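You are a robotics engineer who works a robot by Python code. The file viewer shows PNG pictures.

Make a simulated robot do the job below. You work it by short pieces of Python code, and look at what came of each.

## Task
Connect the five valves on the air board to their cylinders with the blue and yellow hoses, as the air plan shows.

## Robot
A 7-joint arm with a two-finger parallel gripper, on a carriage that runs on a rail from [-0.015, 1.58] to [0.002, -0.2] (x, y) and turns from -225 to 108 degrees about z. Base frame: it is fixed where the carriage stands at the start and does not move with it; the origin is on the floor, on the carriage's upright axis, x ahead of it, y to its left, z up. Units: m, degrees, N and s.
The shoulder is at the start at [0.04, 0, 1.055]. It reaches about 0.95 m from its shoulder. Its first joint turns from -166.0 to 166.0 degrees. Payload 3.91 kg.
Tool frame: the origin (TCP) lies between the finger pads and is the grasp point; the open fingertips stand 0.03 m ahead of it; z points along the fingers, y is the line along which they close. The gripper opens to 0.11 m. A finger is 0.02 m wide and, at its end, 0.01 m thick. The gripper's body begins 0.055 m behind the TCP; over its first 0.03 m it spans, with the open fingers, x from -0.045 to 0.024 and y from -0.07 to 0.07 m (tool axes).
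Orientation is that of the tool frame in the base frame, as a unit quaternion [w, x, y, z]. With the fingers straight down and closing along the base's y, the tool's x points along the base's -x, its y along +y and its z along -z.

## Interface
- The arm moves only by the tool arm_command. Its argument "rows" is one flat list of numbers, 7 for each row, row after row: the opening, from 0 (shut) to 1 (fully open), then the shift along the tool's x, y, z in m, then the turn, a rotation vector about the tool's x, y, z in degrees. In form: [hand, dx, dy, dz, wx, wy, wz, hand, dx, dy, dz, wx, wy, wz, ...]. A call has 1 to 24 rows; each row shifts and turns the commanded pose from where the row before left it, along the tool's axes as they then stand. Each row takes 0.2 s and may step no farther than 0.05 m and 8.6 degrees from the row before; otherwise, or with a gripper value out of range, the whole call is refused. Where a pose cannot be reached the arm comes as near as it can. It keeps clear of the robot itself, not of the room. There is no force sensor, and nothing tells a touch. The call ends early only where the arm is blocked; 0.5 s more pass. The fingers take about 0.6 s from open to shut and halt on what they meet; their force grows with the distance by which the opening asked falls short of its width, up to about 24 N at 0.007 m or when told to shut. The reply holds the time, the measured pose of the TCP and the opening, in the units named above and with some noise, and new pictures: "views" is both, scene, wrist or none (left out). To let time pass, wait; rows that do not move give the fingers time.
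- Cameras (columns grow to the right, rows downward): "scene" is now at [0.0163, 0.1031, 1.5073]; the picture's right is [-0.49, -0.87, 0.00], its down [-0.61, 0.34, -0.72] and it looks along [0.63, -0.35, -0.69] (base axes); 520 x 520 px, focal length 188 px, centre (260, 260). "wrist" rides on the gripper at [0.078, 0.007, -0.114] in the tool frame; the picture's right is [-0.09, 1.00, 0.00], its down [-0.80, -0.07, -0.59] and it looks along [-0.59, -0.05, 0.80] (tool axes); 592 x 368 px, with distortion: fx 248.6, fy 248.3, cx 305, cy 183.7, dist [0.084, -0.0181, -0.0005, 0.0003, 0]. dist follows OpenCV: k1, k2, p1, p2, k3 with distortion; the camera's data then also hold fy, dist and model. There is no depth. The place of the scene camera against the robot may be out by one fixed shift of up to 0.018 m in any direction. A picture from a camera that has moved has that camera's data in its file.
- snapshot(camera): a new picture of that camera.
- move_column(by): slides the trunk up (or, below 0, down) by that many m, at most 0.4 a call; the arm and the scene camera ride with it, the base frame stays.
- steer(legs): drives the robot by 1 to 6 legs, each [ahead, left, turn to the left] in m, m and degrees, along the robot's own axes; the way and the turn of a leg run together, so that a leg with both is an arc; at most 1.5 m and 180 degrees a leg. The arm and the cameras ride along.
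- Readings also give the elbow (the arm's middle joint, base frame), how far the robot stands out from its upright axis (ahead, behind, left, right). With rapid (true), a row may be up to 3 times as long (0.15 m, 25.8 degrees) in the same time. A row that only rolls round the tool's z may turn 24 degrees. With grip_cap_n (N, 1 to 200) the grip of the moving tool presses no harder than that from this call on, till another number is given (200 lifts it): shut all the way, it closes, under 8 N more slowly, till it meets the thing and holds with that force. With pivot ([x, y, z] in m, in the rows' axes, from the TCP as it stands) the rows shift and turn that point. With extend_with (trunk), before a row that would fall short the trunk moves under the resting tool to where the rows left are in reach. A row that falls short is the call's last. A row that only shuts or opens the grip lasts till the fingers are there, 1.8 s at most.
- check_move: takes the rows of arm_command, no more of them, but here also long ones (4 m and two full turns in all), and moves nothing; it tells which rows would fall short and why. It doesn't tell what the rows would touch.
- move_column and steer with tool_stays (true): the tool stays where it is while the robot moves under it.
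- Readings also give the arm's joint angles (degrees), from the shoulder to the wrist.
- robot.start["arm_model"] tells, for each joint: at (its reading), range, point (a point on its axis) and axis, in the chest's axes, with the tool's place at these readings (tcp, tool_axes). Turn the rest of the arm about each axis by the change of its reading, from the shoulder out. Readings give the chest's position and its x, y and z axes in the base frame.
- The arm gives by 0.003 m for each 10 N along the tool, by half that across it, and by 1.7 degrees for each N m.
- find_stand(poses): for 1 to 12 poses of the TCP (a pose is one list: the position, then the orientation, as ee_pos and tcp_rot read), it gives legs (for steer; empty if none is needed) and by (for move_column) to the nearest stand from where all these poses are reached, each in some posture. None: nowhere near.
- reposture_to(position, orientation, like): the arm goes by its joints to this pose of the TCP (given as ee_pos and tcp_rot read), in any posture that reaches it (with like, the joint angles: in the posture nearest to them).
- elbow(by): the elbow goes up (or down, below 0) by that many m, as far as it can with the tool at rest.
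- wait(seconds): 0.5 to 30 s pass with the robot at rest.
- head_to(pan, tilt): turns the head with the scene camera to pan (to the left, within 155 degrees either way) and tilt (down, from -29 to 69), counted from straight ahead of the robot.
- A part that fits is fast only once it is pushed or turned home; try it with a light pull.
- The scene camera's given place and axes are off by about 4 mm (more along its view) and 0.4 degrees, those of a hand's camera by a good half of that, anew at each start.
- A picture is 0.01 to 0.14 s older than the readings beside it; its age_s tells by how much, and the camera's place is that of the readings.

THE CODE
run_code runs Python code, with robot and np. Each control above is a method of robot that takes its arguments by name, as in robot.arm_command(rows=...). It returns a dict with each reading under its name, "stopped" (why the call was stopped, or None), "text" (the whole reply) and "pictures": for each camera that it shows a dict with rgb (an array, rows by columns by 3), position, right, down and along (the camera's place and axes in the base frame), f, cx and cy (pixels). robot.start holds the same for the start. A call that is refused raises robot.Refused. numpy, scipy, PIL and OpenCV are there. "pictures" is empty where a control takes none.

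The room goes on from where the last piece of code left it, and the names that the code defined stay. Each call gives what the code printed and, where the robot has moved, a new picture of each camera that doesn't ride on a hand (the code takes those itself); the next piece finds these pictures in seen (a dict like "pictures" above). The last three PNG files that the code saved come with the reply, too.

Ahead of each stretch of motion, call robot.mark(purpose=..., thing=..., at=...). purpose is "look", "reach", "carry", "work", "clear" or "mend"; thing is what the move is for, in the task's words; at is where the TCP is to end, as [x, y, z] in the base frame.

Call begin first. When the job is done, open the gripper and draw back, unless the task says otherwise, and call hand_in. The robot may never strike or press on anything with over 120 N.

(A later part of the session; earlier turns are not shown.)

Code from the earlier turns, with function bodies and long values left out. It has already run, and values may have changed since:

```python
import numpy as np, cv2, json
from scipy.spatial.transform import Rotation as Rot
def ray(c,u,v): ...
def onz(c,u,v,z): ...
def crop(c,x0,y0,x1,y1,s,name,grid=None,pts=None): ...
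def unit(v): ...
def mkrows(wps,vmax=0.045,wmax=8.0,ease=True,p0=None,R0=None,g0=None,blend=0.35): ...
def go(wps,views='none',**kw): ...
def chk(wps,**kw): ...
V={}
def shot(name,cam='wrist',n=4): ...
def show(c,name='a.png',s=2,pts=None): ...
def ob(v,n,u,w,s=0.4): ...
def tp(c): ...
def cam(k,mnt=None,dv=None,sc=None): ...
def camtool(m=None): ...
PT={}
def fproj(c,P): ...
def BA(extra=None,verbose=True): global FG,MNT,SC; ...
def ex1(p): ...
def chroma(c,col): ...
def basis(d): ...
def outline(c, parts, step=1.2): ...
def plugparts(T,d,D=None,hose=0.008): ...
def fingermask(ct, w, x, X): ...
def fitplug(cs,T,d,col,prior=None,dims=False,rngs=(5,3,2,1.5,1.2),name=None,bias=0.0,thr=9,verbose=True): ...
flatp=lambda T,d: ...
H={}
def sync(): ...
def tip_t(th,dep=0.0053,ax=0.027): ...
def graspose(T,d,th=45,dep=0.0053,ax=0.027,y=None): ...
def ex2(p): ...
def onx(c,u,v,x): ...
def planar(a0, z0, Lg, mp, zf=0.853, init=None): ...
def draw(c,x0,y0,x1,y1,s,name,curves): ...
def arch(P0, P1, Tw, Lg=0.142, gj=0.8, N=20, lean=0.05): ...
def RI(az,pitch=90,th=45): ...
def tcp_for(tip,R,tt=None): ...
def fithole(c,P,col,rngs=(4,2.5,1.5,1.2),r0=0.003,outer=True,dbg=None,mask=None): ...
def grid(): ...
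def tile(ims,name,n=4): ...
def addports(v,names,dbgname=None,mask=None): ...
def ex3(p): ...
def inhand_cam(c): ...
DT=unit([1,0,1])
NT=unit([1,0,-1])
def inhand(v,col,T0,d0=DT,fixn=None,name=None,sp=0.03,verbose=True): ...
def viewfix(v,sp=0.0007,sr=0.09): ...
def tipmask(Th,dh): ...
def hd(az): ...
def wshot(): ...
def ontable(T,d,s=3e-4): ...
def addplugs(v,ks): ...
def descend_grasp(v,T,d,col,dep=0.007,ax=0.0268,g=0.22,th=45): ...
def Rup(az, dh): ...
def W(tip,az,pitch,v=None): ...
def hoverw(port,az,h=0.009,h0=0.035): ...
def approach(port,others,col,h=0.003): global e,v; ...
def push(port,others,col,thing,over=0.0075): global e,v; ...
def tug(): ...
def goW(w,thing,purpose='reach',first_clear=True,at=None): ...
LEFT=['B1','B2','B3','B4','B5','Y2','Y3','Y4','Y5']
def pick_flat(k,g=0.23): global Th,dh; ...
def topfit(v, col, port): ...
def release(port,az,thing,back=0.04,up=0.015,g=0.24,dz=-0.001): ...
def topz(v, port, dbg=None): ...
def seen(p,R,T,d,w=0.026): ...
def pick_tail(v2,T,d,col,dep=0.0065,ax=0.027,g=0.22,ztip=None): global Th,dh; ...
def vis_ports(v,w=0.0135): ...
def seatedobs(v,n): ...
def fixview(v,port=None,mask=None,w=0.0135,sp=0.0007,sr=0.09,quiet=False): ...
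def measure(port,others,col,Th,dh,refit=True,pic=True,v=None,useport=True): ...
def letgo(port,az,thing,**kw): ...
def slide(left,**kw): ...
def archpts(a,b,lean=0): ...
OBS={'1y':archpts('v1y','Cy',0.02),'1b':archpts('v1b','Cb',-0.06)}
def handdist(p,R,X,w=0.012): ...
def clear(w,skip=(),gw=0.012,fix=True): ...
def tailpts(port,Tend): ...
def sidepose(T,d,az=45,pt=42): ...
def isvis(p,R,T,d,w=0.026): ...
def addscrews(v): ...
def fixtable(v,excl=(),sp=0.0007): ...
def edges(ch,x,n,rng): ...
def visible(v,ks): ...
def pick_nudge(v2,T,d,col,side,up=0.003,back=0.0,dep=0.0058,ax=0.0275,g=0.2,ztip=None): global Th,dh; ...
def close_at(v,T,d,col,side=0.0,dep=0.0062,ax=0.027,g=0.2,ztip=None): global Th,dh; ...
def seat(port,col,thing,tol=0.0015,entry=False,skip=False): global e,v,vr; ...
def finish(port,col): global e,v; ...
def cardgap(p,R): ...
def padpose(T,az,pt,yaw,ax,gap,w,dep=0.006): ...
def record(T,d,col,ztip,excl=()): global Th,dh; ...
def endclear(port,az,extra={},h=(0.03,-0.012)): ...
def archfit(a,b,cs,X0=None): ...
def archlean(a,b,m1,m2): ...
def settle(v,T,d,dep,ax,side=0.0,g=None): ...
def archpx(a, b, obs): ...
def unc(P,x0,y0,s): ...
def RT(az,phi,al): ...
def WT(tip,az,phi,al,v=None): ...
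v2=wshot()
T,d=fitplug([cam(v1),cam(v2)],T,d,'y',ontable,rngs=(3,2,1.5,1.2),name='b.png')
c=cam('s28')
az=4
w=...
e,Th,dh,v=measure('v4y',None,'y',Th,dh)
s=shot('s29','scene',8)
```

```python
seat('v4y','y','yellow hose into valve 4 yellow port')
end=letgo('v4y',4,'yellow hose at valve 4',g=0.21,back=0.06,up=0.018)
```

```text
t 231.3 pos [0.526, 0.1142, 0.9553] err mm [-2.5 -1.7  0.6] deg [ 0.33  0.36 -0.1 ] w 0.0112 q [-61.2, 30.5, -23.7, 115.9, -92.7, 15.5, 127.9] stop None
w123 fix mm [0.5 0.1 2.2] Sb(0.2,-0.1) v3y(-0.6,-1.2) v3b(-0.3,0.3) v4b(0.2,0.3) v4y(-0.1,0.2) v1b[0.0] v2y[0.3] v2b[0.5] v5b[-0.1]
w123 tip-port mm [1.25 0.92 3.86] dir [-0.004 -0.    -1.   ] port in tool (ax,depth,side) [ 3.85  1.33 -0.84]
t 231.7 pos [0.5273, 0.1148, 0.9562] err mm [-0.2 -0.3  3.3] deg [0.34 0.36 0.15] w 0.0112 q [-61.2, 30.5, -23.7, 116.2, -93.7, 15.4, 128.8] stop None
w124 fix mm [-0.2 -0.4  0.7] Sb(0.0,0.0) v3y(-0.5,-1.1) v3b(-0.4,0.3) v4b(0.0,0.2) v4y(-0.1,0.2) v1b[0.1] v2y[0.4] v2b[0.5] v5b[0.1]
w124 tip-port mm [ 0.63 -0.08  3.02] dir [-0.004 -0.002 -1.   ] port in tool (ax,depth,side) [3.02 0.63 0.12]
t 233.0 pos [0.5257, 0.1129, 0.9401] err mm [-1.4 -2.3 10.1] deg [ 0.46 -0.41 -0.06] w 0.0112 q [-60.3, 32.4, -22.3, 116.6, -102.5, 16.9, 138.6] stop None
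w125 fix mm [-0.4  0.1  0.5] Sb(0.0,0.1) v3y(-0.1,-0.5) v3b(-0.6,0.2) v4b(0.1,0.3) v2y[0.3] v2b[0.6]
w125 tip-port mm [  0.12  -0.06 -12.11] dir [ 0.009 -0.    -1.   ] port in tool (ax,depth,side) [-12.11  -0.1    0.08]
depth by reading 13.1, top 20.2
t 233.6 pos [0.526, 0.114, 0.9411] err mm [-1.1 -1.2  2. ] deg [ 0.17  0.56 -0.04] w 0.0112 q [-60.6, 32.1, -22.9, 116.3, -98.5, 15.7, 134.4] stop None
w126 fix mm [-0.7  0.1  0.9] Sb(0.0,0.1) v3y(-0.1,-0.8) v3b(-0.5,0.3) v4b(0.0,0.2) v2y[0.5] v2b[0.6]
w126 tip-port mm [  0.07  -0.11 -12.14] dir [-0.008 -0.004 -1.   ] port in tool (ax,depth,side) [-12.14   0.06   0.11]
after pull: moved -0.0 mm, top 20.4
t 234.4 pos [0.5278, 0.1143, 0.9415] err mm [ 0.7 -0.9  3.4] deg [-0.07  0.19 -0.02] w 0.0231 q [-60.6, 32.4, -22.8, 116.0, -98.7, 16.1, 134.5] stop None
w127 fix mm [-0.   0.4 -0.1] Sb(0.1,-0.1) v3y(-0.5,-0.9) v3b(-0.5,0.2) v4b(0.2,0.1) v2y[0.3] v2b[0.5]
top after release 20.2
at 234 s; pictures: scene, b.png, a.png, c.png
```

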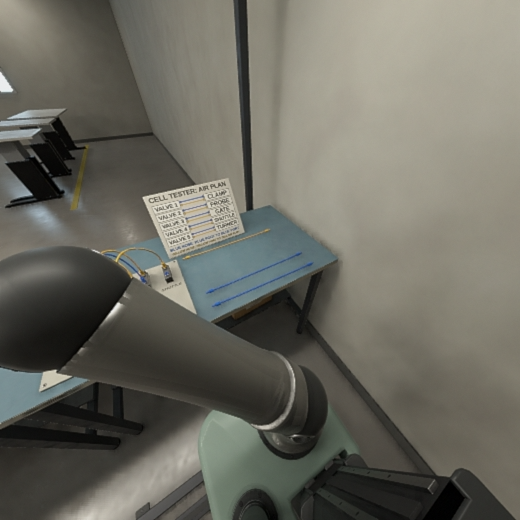

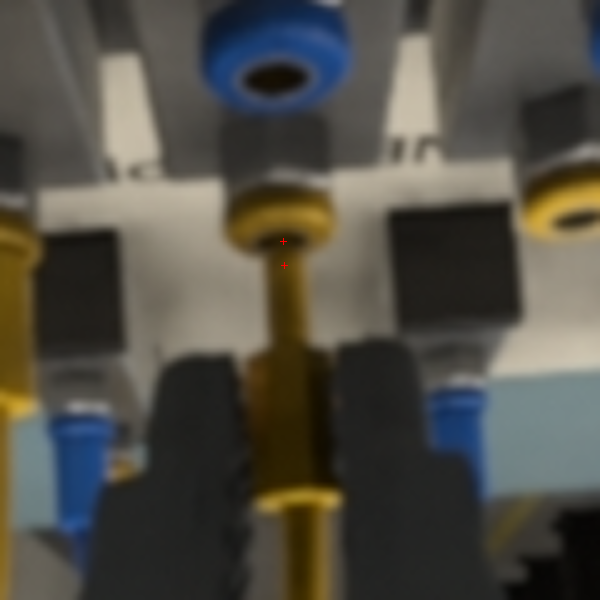

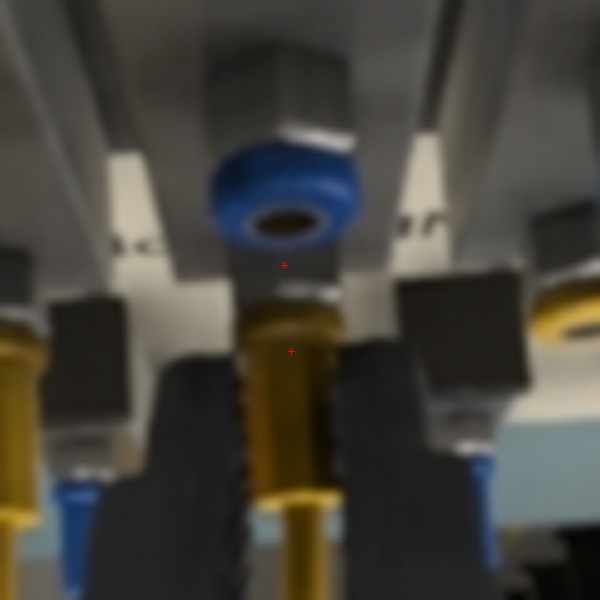

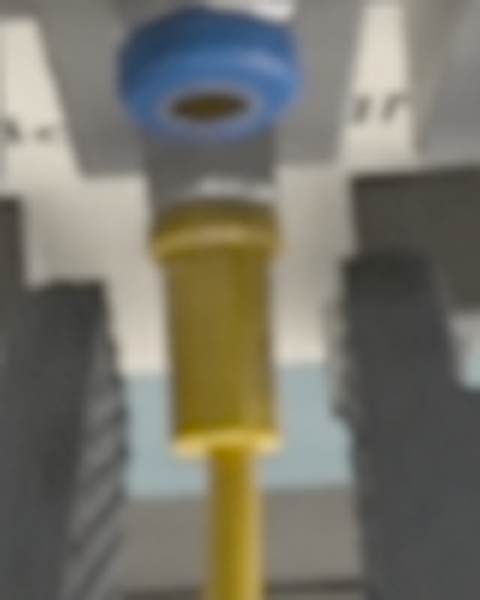

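```python
OBS['4y']=archlean('v4y','Sy',0.01,-0.015)
for a0 in(0,30,45,60,75):
    P,a=planar(np.radians(a0),2.0,0.145,0.03);print(a0,'tip r %.3f dz %.3f maxr %.3f top %.3f endangle %.0f'%(P[-1,0],P[-1,1]-2,P[:,0].max(),P[:,1].max()-2,np.degrees(a[-1])))
for z0 in(1.2,1.15,1.1,1.05,1.0,0.95):
    for a0 in(50,70,90):
        P,a=planar(np.radians(a0),z0,0.145,0.03);print(z0,a0,'r %.3f z %.3f ang %.0f'%(P[-1,0],P[-1,1],np.degrees(a[-1])),end=' | ')
    print()
T,d=H['Y5']
for yaw in(10,14,18):
    Rz=Rot.from_rotvec([0,0,np.radians(-yaw)]).as_matrix();d2=Rz@d;T2=T-d*0.0255+d2*0.0255
    pg,Rg=graspose(T2,d2,dep=0.0058,ax=0.0268)
    w=[(end,None,0.21,0.03),([0.43,0.06,1.0],RI(2,80),0.24),([0.50,-0.08,1.0],RI(-15,56),0.24),([0.68,-0.15,0.97],RI(-75,20),0.24),(pg+[-0.004,0,0.028],Rg,0.24)]
    print(yaw,cardgap(pg,Rg));clear(w,gw=0.023,skip=('v4y',));r=chk(w+[(pg,Rg,0.23)])
```

```text
0 tip r 0.137 dz -0.422 maxr 0.137 top 0.000 endangle -86
30 tip r 0.171 dz -0.385 maxr 0.171 top 0.006 endangle -84
45 tip r 0.185 dz -0.363 maxr 0.185 top 0.014 endangle -84
60 tip r 0.197 dz -0.340 maxr 0.197 top 0.024 endangle -83
75 tip r 0.205 dz -0.315 maxr 0.205 top 0.034 endangle -81
1.2 50 r 0.207 z 0.853 ang -80 | 1.2 70 r 0.203 z 0.877 ang -82 | 1.2 90 r 0.212 z 0.911 ang -80 | 
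1.15 50 r 0.297 z 0.853 ang -59 | 1.15 70 r 0.249 z 0.853 ang -73 | 1.15 90 r 0.212 z 0.861 ang -80 | 
1.1 50 r 0.356 z 0.853 ang -42 | 1.1 70 r 0.319 z 0.853 ang -54 | 1.1 90 r 0.272 z 0.853 ang -67 | 
1.05 50 r 0.395 z 0.853 ang -27 | 1.05 70 r 0.367 z 0.853 ang -39 | 1.05 90 r 0.328 z 0.853 ang -51 | 
1.0 50 r 0.422 z 0.853 ang -15 | 1.0 70 r 0.400 z 0.853 ang -26 | 1.0 90 r 0.367 z 0.853 ang -37 | 
0.95 50 r 0.440 z 0.853 ang -4 | 0.95 70 r 0.423 z 0.853 ang -14 | 0.95 90 r 0.395 z 0.853 ang -25 | 
10 0.006
{'1b': '47mm body @0/57 (end 363)', '5b': '3mm body @0/57 (end 278)', '5y': '16mm tip @0/57 (end 265)', '2y': '45mm body @0/57 (end 181)', '2b': '4mm body @0/57 (end 196)', '4y': '4mm tip @0/57 (end 97)', 'ports': '11mm tip @1/57 (end 91)'}
22 every row is in reach
14 0.014
{'1b': '47mm body @0/58 (end 362)', '5b': '3mm body @0/58 (end 277)', '5y': '16mm tip @0/58 (end 260)', '2y': '45mm body @0/58 (end 180)', '2b': '4mm body @0/58 (end 195)', '4y': '4mm tip @0/58 (end 96)', 'ports': '11mm tip @1/58 (end 91)'}
23 every row is in reach
18 0.022
{'1b': '47mm body @0/59 (end 361)', '5b': '3mm body @0/59 (end 276)', '5y': '16mm tip @0/59 (end 255)', '2y': '45mm body @0/59 (end 179)', '2b': '4mm body @0/59 (end 194)', '4y': '4mm tip @0/59 (end 95)', 'ports': '11mm tip @1/59 (end 90)'}
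23 every row is in reach
at 234 s; pictures: scene
```

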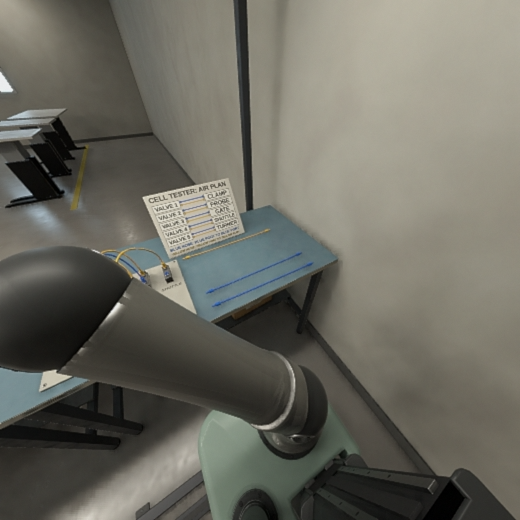

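```python
def yawed(T,d,yaw):
    d2=Rot.from_rotvec([0,0,np.radians(-yaw)]).as_matrix()@d;return T-d*0.0245+d2*0.0245,d2
pg,Rg=graspose(*yawed(*H['Y5'],16),dep=0.0058,ax=0.0268)
w=[(end,None,0.21,0.03),([0.43,0.06,1.0],RI(2,80),0.24),([0.50,-0.08,1.0],RI(-15,56),0.24),([0.68,-0.15,0.97],RI(-75,20),0.25),(pg+[-0.004,0,0.028],Rg,0.25)]
clear(w[:]+[],gw=0.023,skip=('v4y',))
go(w[:1],ease=False);goW(w[1:],'yellow hose, first end',at=pg)
LEFT.remove('Y5');v2=wshot();fixtable(v2);show(V[v2],'a.png')
T,d=fitplug([cam(v2)],*H['Y5'],'y',flatp,rngs=(4,2,1.5,1.2),name='b.png')
s=shot('s30','scene',8);crop(s,20,215,300,370,4,'c.png',10)
```

```text
{'1b': '47mm body @0/58 (end 361)', '5b': '3mm body @0/58 (end 276)', '5y': '16mm tip @0/58 (end 258)', '2y': '45mm body @0/58 (end 179)', '2b': '4mm body @0/58 (end 195)', '4y': '4mm tip @0/58 (end 95)', 'ports': '11mm tip @0/58 (end 90)'}
t 235.5 pos [0.468, 0.1127, 0.9579] err mm [0.8 1.7 0.8] deg [-0.01  0.2   0.13] w 0.0231 q [-65.9, 25.6, -21.9, 124.2, -96.9, 21.1, 135.3] stop None
t 240.0 pos [0.7712, -0.1423, 0.9075] err mm [-1.5 -0.5  0.7] deg [0.11 0.2  0.07] w 0.0271 q [6.8, 64.5, 0.1, 53.0, 50.4, 65.0, 75.5] stop None
[] 1
T [ 0.781  -0.1022  0.8567] d [-0.0017  1.      0.    ] az 90.1 pitch -0.0 n [84] rms 0.24
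at 240 s; pictures: scene, a.png, b.png, c.png
```

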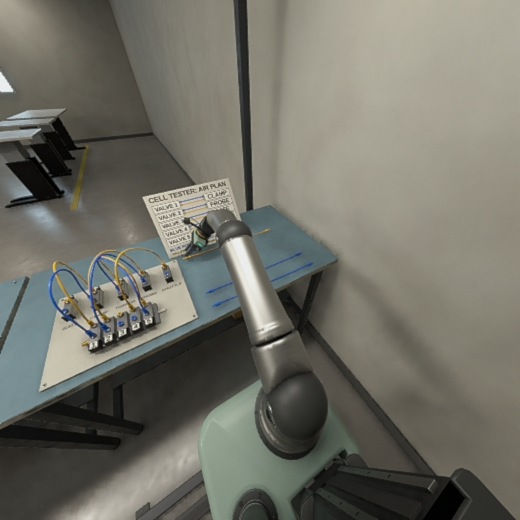

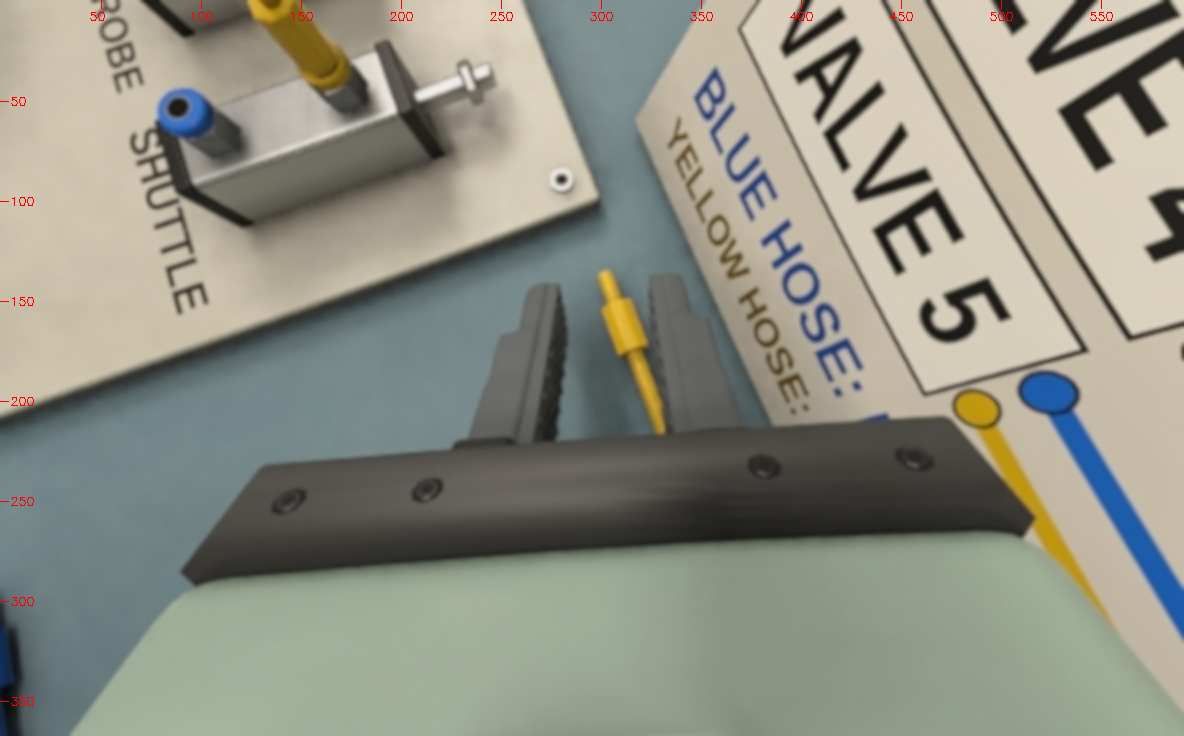

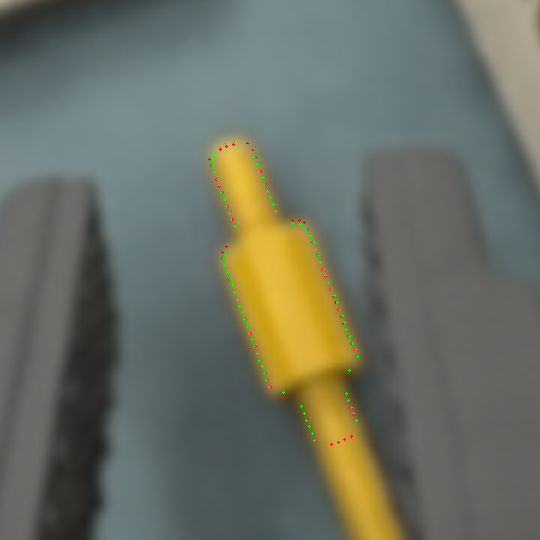

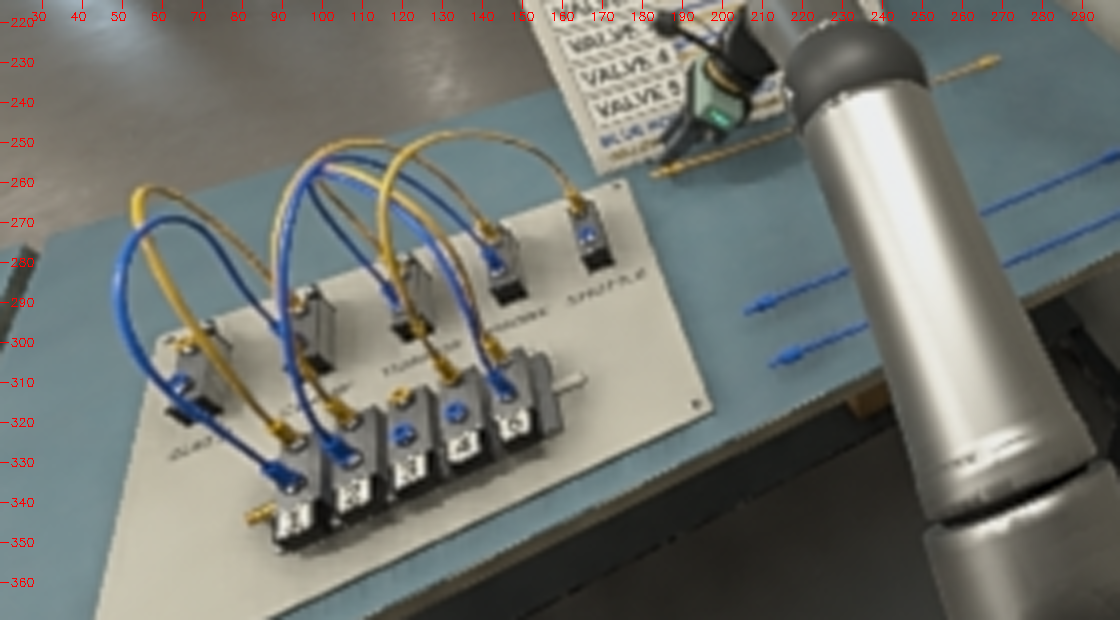

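```python
T2,d2=yawed(T,d,16)
v3=descend_grasp(v2,T2,d2,'y',dep=0.0058,ax=0.0268,g=0.24)
fixtable(v3,sp=0.0005);cc=cam(v3);cc['w']=0.0135;p,R=cc['tool']
T3,d3=fitplug([cc],T2,d2,'y',flatp,rngs=(4,3,2,1.5,1.2),name='b.png');Th=R.T@(T3-p);dh=R.T@d3
print('in hand: axial %.1f depth %.1f side %.1f tilt %.1f yaw %.1f'%(Th@DT*1e3,Th@NT*1e3,Th[1]*1e3,np.degrees(np.arcsin(dh@NT)),np.degrees(np.arcsin(dh[1]))));show(V[v3],'a.png')
```

```text
t 240.6 pos [0.7763, -0.1417, 0.8782] err mm [-1.5 -0.  -0.7] deg [ 0.1   0.17 -0.03] w 0.0267 q [6.9, 67.9, 0.5, 50.9, 50.6, 64.1, 74.5] stop None
grasp err mm [-0.3  0.8 -0.6]
t 241.2 pos [0.7763, -0.1415, 0.8781] err mm [-1.5  0.2 -0.8] deg [0.19 0.05 0.  ] w 0.0111 q [7.0, 67.8, 0.5, 51.1, 50.7, 63.9, 74.3] stop None
[] 1
T [ 0.7883 -0.1011  0.8567] d [0.3029 0.953  0.0002] az 72.4 pitch -0.0 n [105] rms 0.47 
in hand: axial 43.6 depth -21.0 side 0.8 tilt -0.1 yaw 1.7
at 241 s; pictures: scene, b.png, a.png
```

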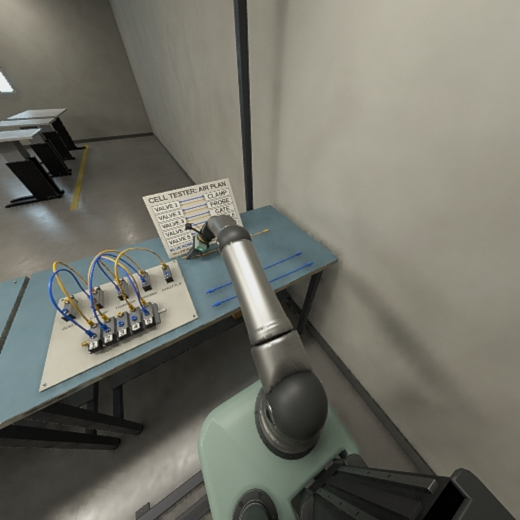

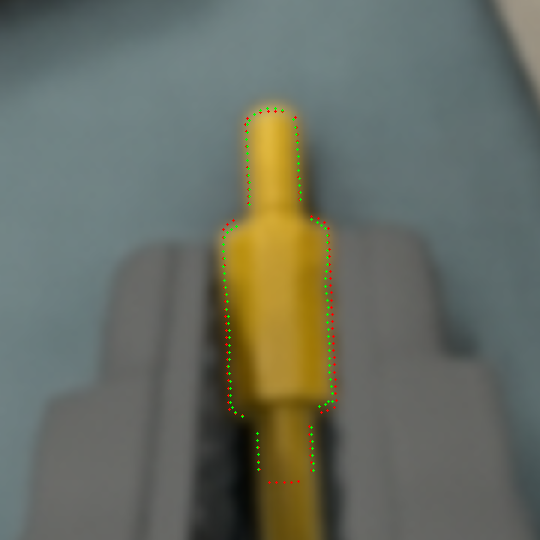

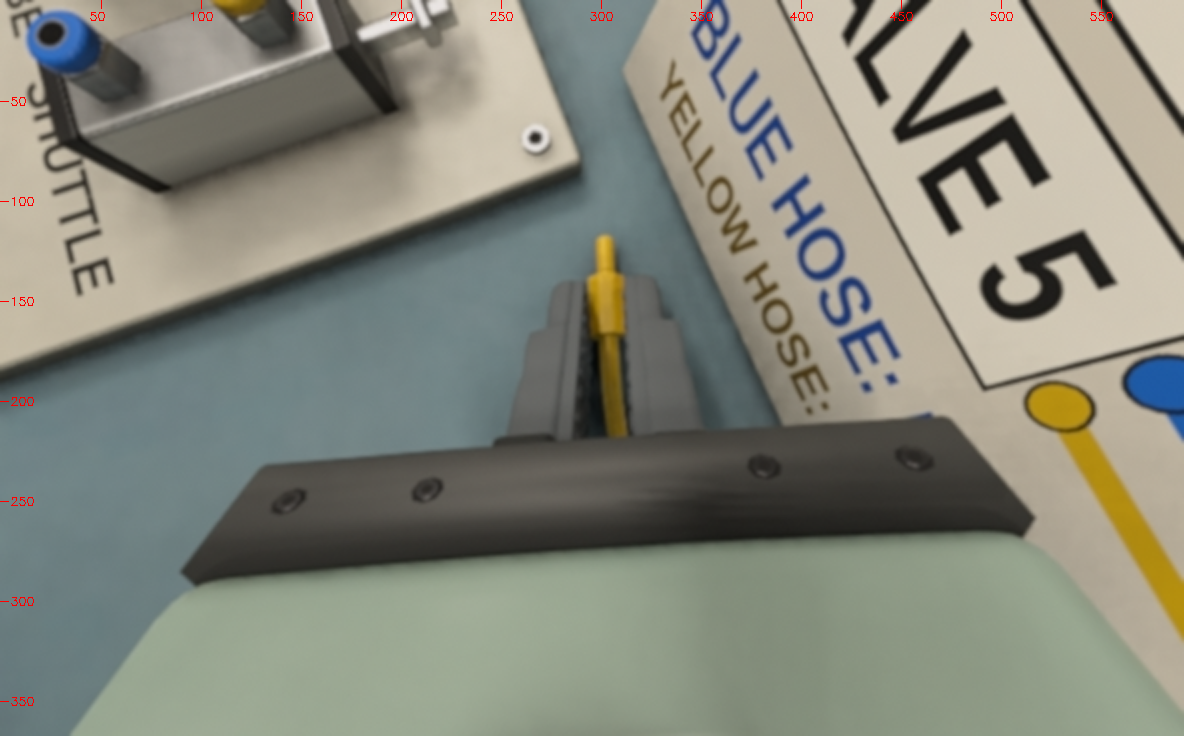

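```python
dh=unit(dh*[1,0.35,1]);Th[1]=0.0005
from scipy.interpolate import PchipInterpolator
HANG={a:planar(np.radians(a),2.0,0.145,0.03)[0]-[0,2.0] for a in(0,30,45,60,75,90)}
def hang(tip,phi,al):
    ks=sorted(HANG);A=np.array([HANG[k] for k in ks]);P=PchipInterpolator(ks,A)(90-al)
    b=np.array(tip)+0.0327*(hd(phi)*np.sin(np.radians(al))+[0,0,np.cos(np.radians(al))])
    return b+np.outer(P[:,0],hd(phi))+np.outer(P[:,1],[0,0,1])
def spline(K,n,v=None):
    K=np.array(K,float);s=np.linspace(0,len(K)-1,n+1)[1:];Q=PchipInterpolator(np.arange(len(K)),K)(s);return Q
K=[[0.775,-0.105,0.895,-104,-103,86],[0.71,-0.15,1.04,-85,-95,65],[0.645,-0.15,1.22,-60,-85,42],[0.585,-0.12,1.36,-35,-35,28],[0.56,-0.08,1.43,-15,35,26],[0.57,-0.05,1.45,-10,88,32]]
Q=spline(K,15);w=[WT(K[0][:3],*K[0][3:],0.03)]+[WT(q[:3],*q[3:]) for q in Q]
rows,pp,RR=mkrows(w);print(len(rows),min(cardgap(p,R) for p,R in zip(pp,RR)));clear(w);chk(w)
for q in Q:
    X=hang(q[:3],q[4],q[5]);A=np.concatenate(list(OBS.values()));print(q.round(2),'tail',X[-1].round(2),'gap arches %.2f card %.2f'%(np.linalg.norm(X[:,None]-A[None],axis=2).min(),(0.8146+(-0.044-X[:,1])*0.065+np.clip(X[:,2]-0.853,0,1)*0.55-X[:,0]).min()))
```

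```text
23 0.029
{}
23 would fall short: row 15, 16, 17, 18 (row 15: joint 6 at its end (1 is at the shoulder); short by 0.015 m and 4.0 degrees; another posture of the arm reaches the last pose; with extend_with the robot looks for a place from which the rows are in reach)
[   0.75   -0.13    0.94  -98.3  -100.55   79.22] tail [ 0.72 -0.31  0.54] gap arches 0.14 card 0.10
[  0.73  -0.14   0.99 -91.94 -97.87  72.22] tail [ 0.71 -0.33  0.6 ] gap arches 0.16 card 0.12
[  0.71  -0.15   1.04 -85.   -95.    65.  ] tail [ 0.69 -0.34  0.66] gap arches 0.18 card 0.14
[  0.69  -0.15   1.1  -77.17 -92.33  57.07] tail [ 0.68 -0.35  0.74] gap arches 0.20 card 0.15
[  0.67  -0.15   1.16 -68.59 -89.4   48.92] tail [ 0.67 -0.36  0.81] gap arches 0.23 card 0.17
[  0.64  -0.15   1.22 -60.   -85.    42.  ] tail [ 0.66 -0.36  0.89] gap arches 0.27 card 0.19
[  0.62  -0.14   1.27 -51.46 -73.89  36.05] tail [ 0.68 -0.35  0.95] gap arches 0.30 card 0.21
[  0.6   -0.13   1.32 -42.92 -55.37  30.86] tail [ 0.72 -0.31  1.01] gap arches 0.30 card 0.20
[  0.58  -0.12   1.36 -35.   -35.    28.  ] tail [ 0.76 -0.24  1.05] gap arches 0.24 card 0.18
[  0.57  -0.11   1.39 -27.12 -12.68  26.96] tail [ 0.78 -0.15  1.08] gap arches 0.18 card 0.17
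[  0.56  -0.09   1.41 -19.72  12.24  26.26] tail [ 0.77 -0.05  1.11] gap arches 0.11 card 0.18
[  0.56  -0.08   1.43 -15.    35.    26.  ] tail [0.73 0.04 1.13] gap arches 0.08 card 0.22
[  0.56  -0.07   1.44 -12.52  54.38  26.81] tail [0.68 0.1  1.13] gap arches 0.05 card 0.27
[  0.56  -0.06   1.45 -10.7   72.14  28.96] tail [0.63 0.14 1.14] gap arches 0.04 card 0.33
[  0.57  -0.05   1.45 -10.    88.    32.  ] tail [0.58 0.16 1.13] gap arches 0.05 card 0.38
at 241 s; pictures: scene
```

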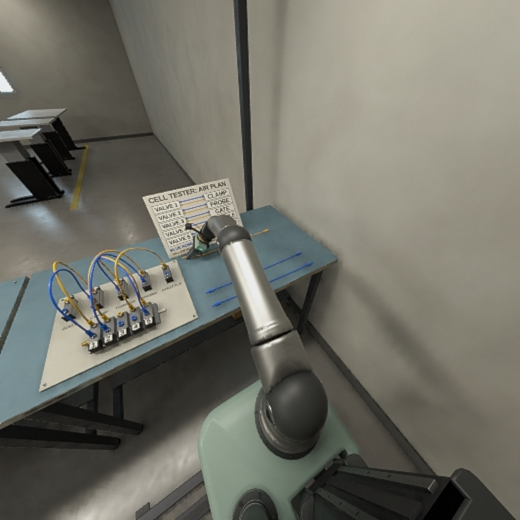

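```python
K=[[0.775,-0.105,0.895,-104,-103,86],[0.71,-0.15,1.04,-85,-95,65],[0.645,-0.15,1.21,-62,-82,42],[0.60,-0.125,1.32,-38,-30,24],[0.58,-0.09,1.40,-15,40,20],[0.58,-0.05,1.45,-5,84,32]]
Q=spline(K,15);w=[WT(K[0][:3],*K[0][3:],0.03)]+[WT(q[:3],*q[3:],0.04) for q in Q]
rows,pp,RR=mkrows(w);print(len(rows),min(cardgap(p,R) for p,R in zip(pp,RR)));clear(w);chk(w)
for q in Q[5:]:
    X=hang(q[:3],q[4],q[5]);A=np.concatenate(list(OBS.values()));print(q.round(2),'tail',X[-1].round(2),'gap arches %.2f card %.2f'%(np.linalg.norm(X[:,None]-A[None],axis=2).min(),(0.8146+(-0.044-X[:,1])*0.065+np.clip(X[:,2]-0.853,0,1)*0.55-X[:,0]).min()))
```

```text
23 0.029
{}
23 every row is in reach
[  0.64  -0.15   1.21 -62.   -82.    42.  ] tail [ 0.67 -0.36  0.88] gap arches 0.26 card 0.17
[  0.63  -0.15   1.25 -54.04 -69.86  34.83] tail [ 0.7  -0.34  0.93] gap arches 0.28 card 0.18
[  0.61  -0.14   1.29 -45.96 -50.78  28.14] tail [ 0.75 -0.3   0.98] gap arches 0.29 card 0.15
[  0.6   -0.12   1.32 -38.   -30.    24.  ] tail [ 0.79 -0.23  1.02] gap arches 0.23 card 0.13
[  0.59  -0.11   1.35 -29.59  -7.01  21.99] tail [ 0.8  -0.14  1.05] gap arches 0.17 card 0.13
[  0.58  -0.1    1.38 -21.29  18.27  20.55] tail [ 0.79 -0.04  1.08] gap arches 0.10 card 0.15
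[  0.58  -0.09   1.4  -15.    40.    20.  ] tail [0.74 0.05 1.11] gap arches 0.07 card 0.20
[  0.58  -0.08   1.42 -10.6   57.12  21.63] tail [0.7  0.1  1.12] gap arches 0.05 card 0.26
[ 0.58 -0.06  1.44 -7.08 72.   25.93] tail [0.65 0.14 1.13] gap arches 0.04 card 0.31
[ 0.58 -0.05  1.45 -5.   84.   32.  ] tail [0.6  0.16 1.13] gap arches 0.04 card 0.35
at 241 s; pictures: scene
```

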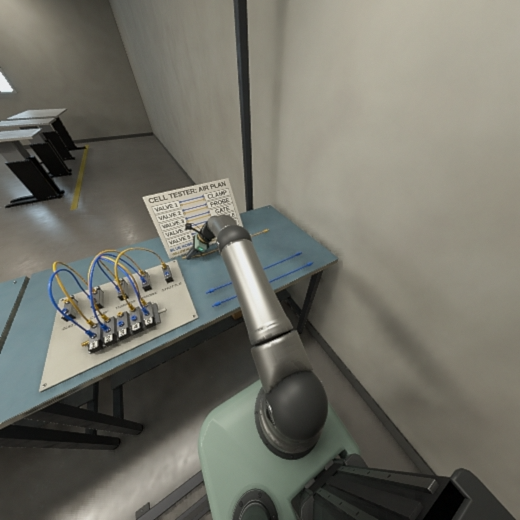

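```python
ptop=tcp_for(PT['Gy']+[0,0,0.007],RI(-15),Th)
goW(w,'yellow hose to the GATE yellow port','carry',at=ptop)
s=shot('s31','scene',4);c=cam('s31');draw(c,0,60,300,380,3,'c.png',[hang(K[-1][:3],84,32)])
v=wshot();show(V[v],'a.png')
```

```text
t 246.3 pos [0.5634, -0.028, 1.4883] err mm [ 1.9 -2.5  0.8] deg [ 0.07  0.24 -0.12] w 0.0111 q [-40.9, 22.2, -14.5, 36.9, -39.1, 91.3, 8.2] stop None
at 248 s; pictures: scene, c.png, a.png
```

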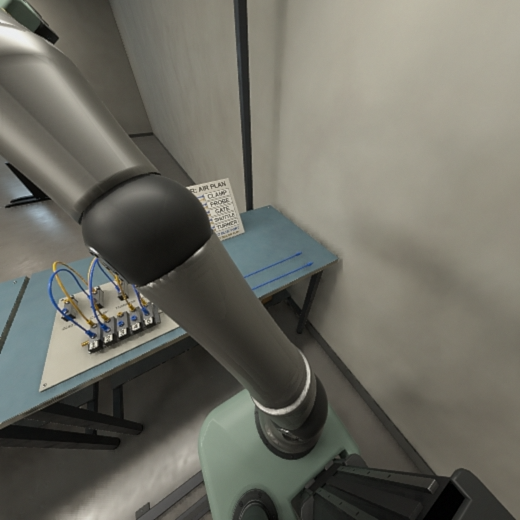

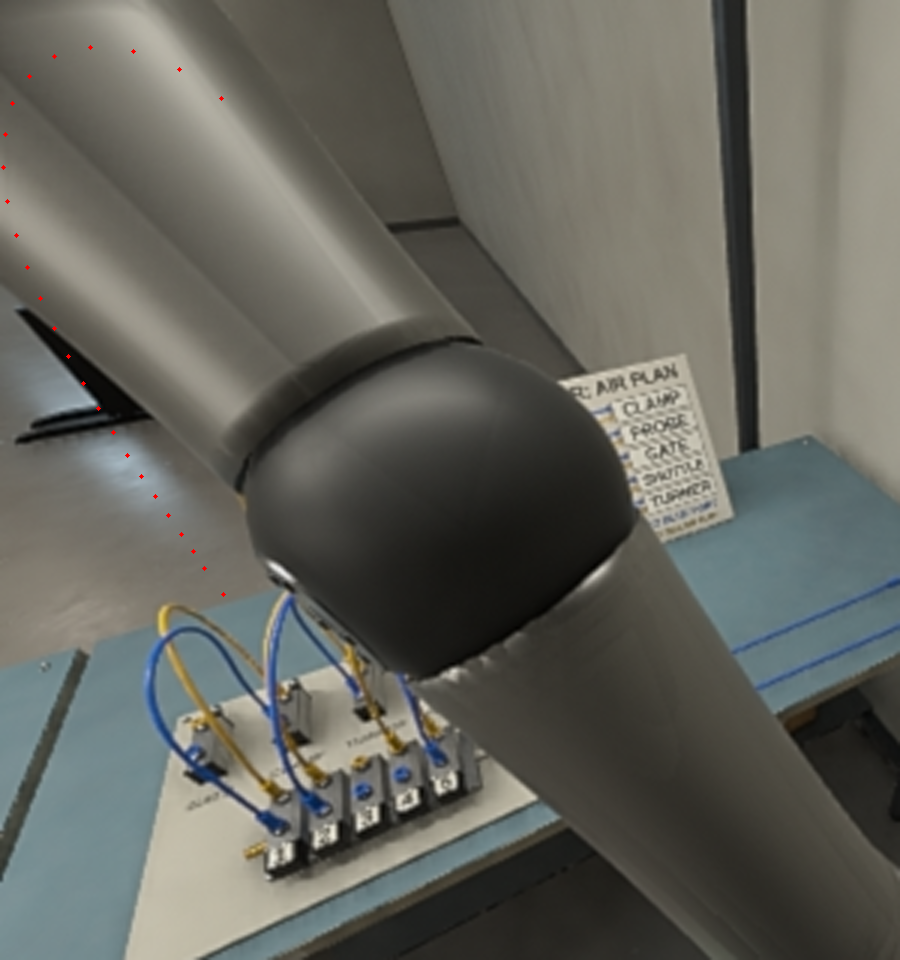

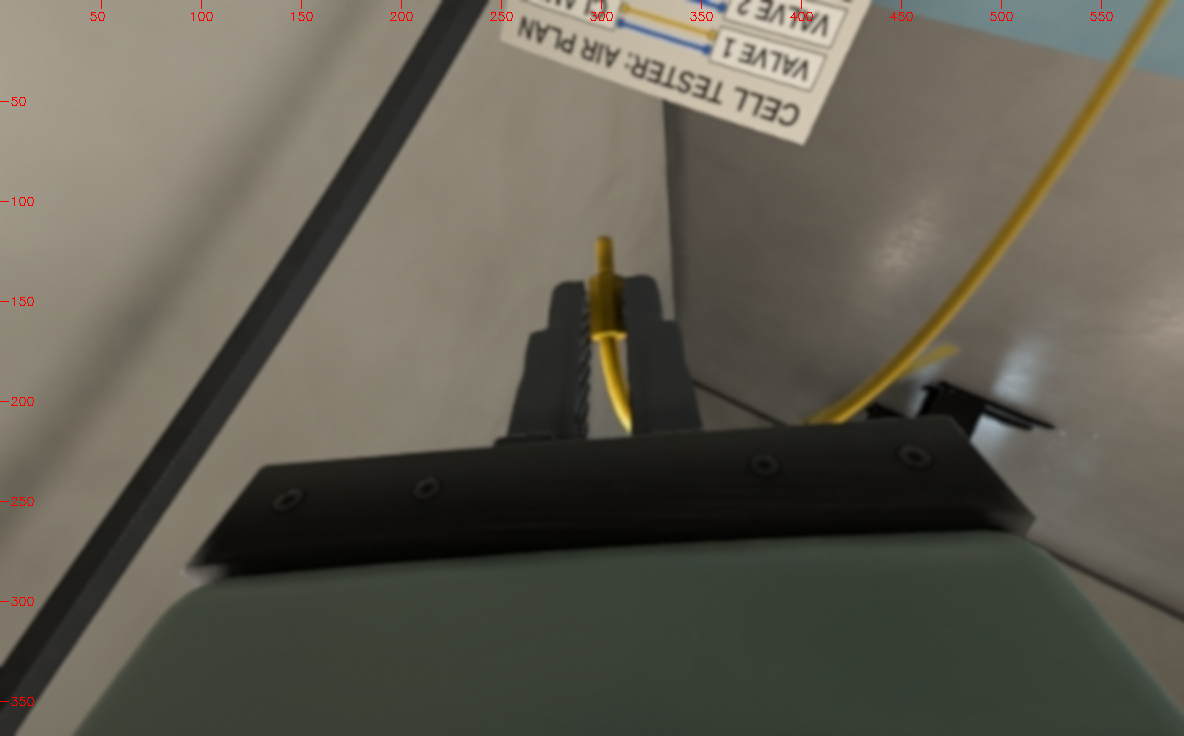

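```python
vA=v;v=wshot();c=cam(v)
tip=np.array(K[-1][:3])
def hang2(tip,phi,al,phi2):
    X=hang(tip,phi,al);b=X[0];return b+(X-b)@Rot.from_rotvec([0,0,np.radians(phi2-phi)]).as_matrix().T
draw(c,0,0,592,368,2,'a.png',[hang2(tip,84,20,ph) for ph in(20,35,50,65,80)])
s=shot('s32','scene',4);draw(cam('s32'),0,100,200,330,4,'c.png',[hang2(tip,84,20,ph) for ph in(20,35,50,65,80)])
```

```text
at 249 s; pictures: a.png, c.png
```

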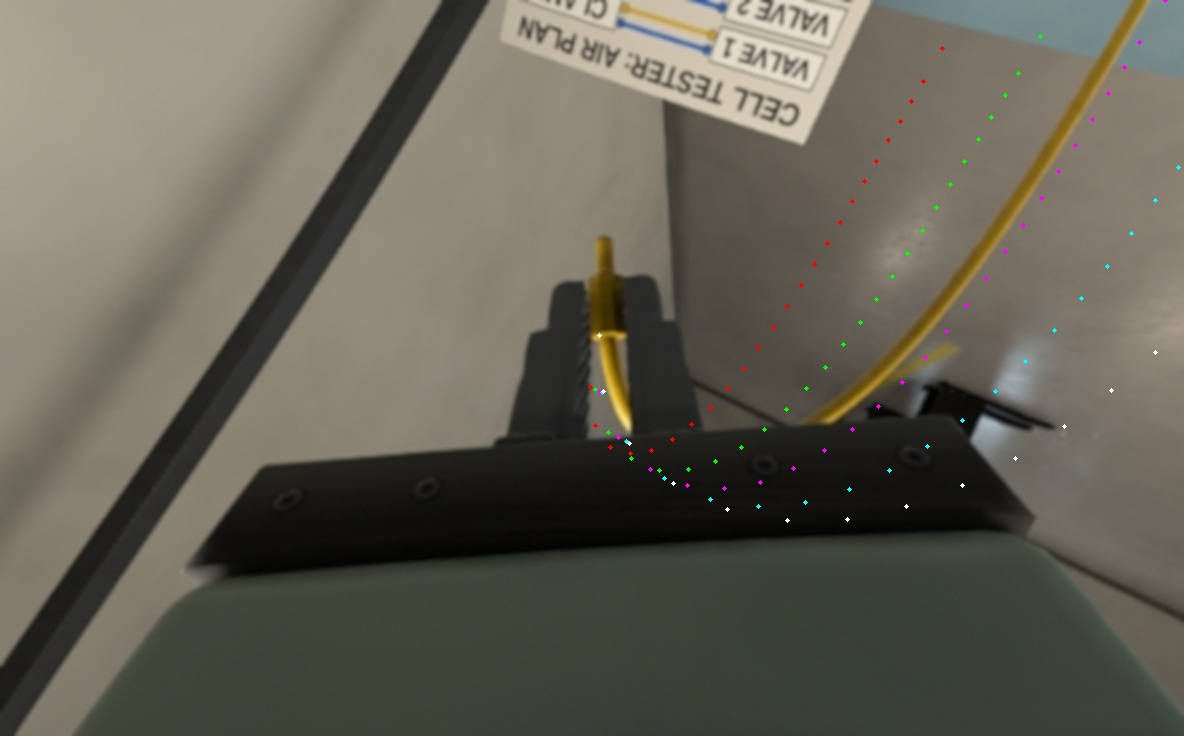

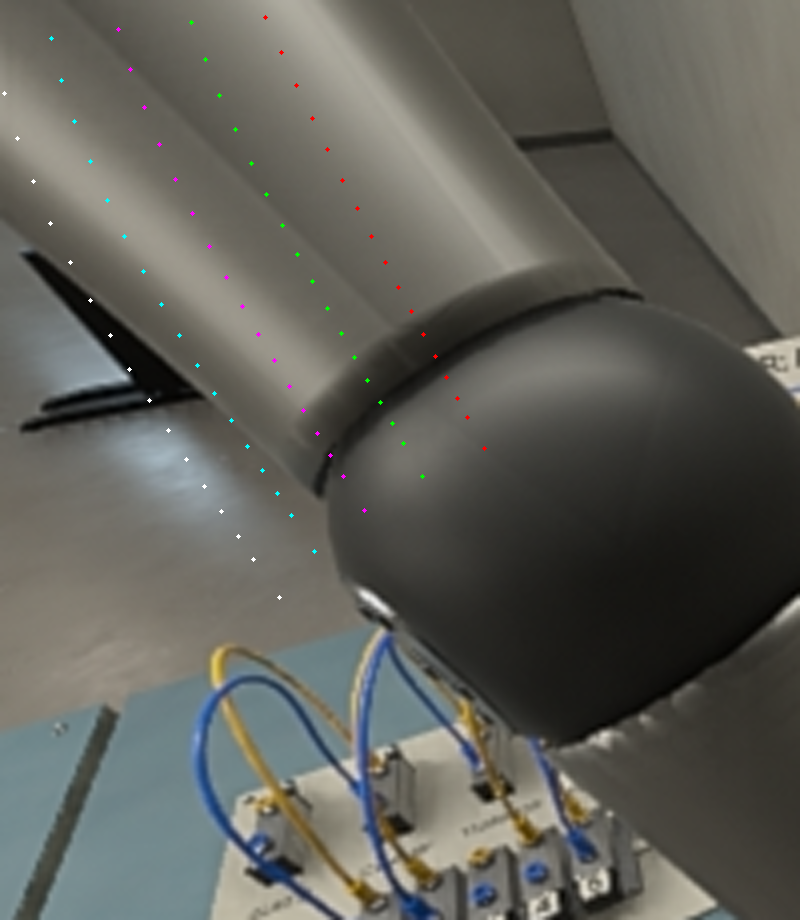

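```python
r=slide(0.58)
s=shot('s33','scene',4);v=wshot();show(V[v],'a.png');show(s,'c.png',2)
```

```text
time_s: 252.2
ee_pos: [0.5584, 0.5319, 1.487]
tcp_rot: [0.35, -0.065, 0.895, -0.269]
width: 0.0111
joint angles: [-40.9, 22.2, -14.5, 36.8, -39.0, 91.3, 8.2]
elbow: [0.1777, 0.4694, 1.3938]
trunk travel left (down, up): [-0.5, 0.09]
robot x, y, heading: [-0.0037, 0.3623, -0.0]
stands out: [0.589, 0.209, 1.429, 0.774]
chest position: [-0.0029, 0.3626, 1.0543]
chest axes: [[1.0, -0.0018, 0.0], [0.0018, 1.0, 0.0002], [0.0, -0.0002, 1.0]]
head pan, tilt: [-29.2, 43.9]
t 252.2 pos [0.5584, 0.5319, 1.487] err mm [ 2.3 -3.3  0.3] deg [ 0.21  0.21 -0.27] w 0.0111 q [-40.9, 22.2, -14.5, 36.8, -39.0, 91.3, 8.2] stop None
at 253 s; pictures: scene, a.png, c.png
```

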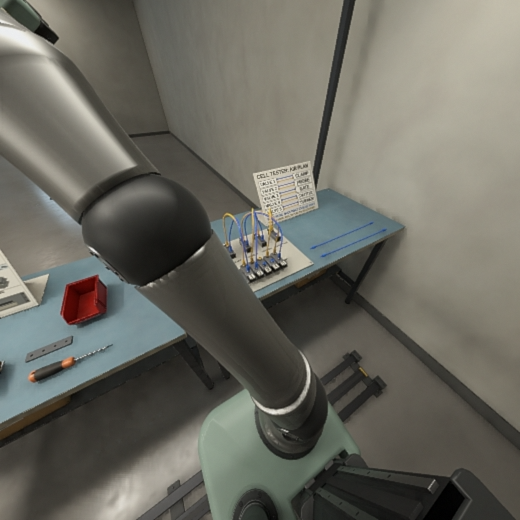

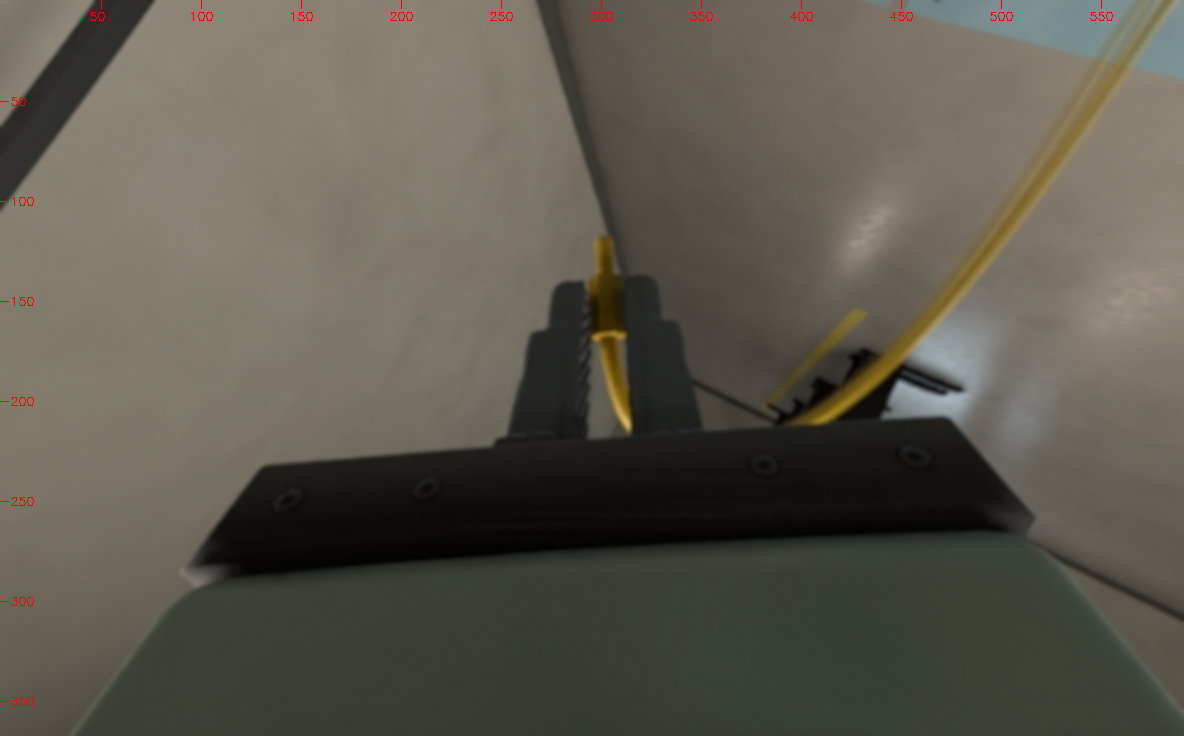

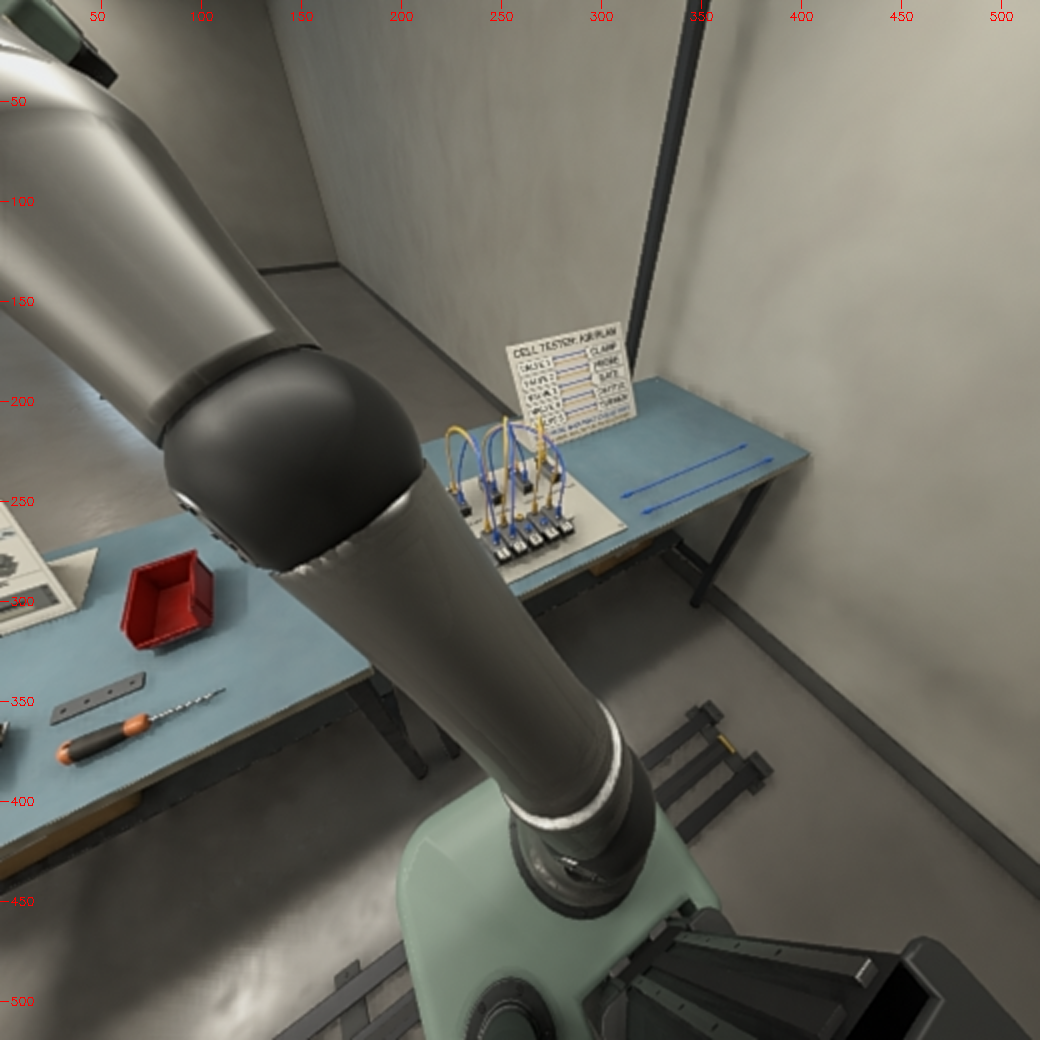

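```python
c=cam('s33');crop(s,20,240,200,400,6,'c.png',10)
for n,(u,v_,z) in {'bin front-right bottom':(105,312,0.85),'bin back-right bottom':(106,288,0.85),'bin front-left':(69,324,0.85),'screwdriver tip':(112,345,0.855),'plate':(72,338,0.85),'front edge':(150,353,0.85),'front edge2':(184,336,0.85),'back edge':(60,266,0.85)}.items(): print(n,onz(c,u,v_,z))
print(fproj(c,np.array([[0.64,0.725,0.85],[0.70,0.725,0.85],[0.6,0.54,0.85]])))
```

```text
bin front-right bottom [0.6322 0.7889 0.85  ]
bin back-right bottom [0.7634 0.7874 0.85  ]
bin front-left [0.6403 0.9025 0.85  ]
screwdriver tip [0.4726 0.7637 0.855 ]
plate [0.5719 0.8863 0.85  ]
front edge [0.3853 0.6581 0.85  ]
front edge2 [0.3874 0.5476 0.85  ]
back edge [1.0238 0.9806 0.85  ]
[[123.6451 303.3973]
 [123.0319 292.6632]
 [173.5765 291.7889]]
at 253 s; pictures: c.png
```

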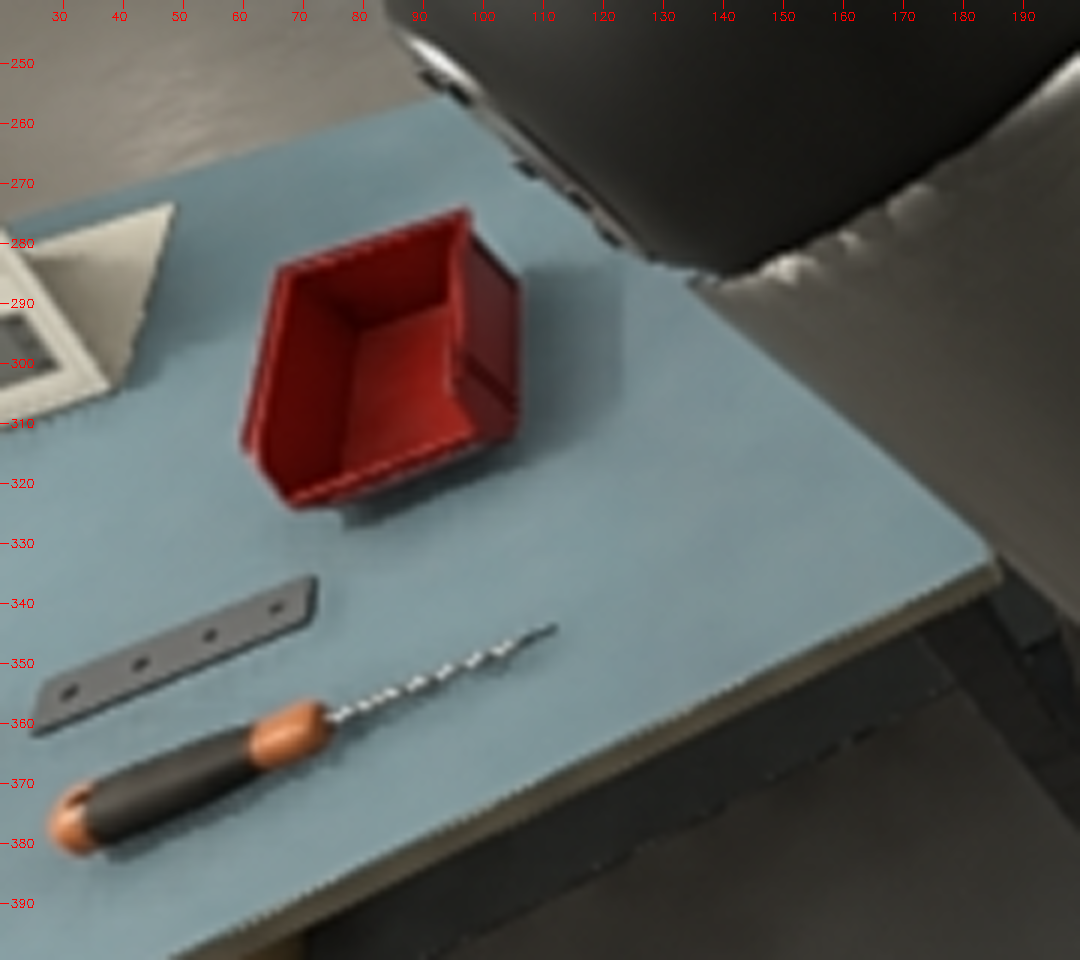

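```python
crop(V['w107'],380,60,592,200,5,'a.png',10)
crop(V['s32'],0,260,80,360,10,'b.png',10)
def tri2(obs):
    A=np.zeros((3,3));b=np.zeros(3);L=[]
    for c,u,v_ in obs:
        o,r=ray(c,u,v_);r=unit(r);M=np.eye(3)-np.outer(r,r);A+=M;b+=M@o;L.append((o,M))
    X=np.linalg.solve(A,b);return X,[round(float(np.linalg.norm(M@(X-o))*1e3),1) for o,M in L]
print(tri2([(cam('w107'),555.7,135.7),(cam('s33'),105.8,287)]))
print(tri2([(cam('w107'),558.5,168),(cam('s33'),97,274)]))
```

```text
(array([0.7656, 0.7866, 0.8533]), [0.4, 0.4])
(array([0.7742, 0.7837, 0.9224]), [3.4, 3.4])
at 253 s; pictures: a.png, b.png
```

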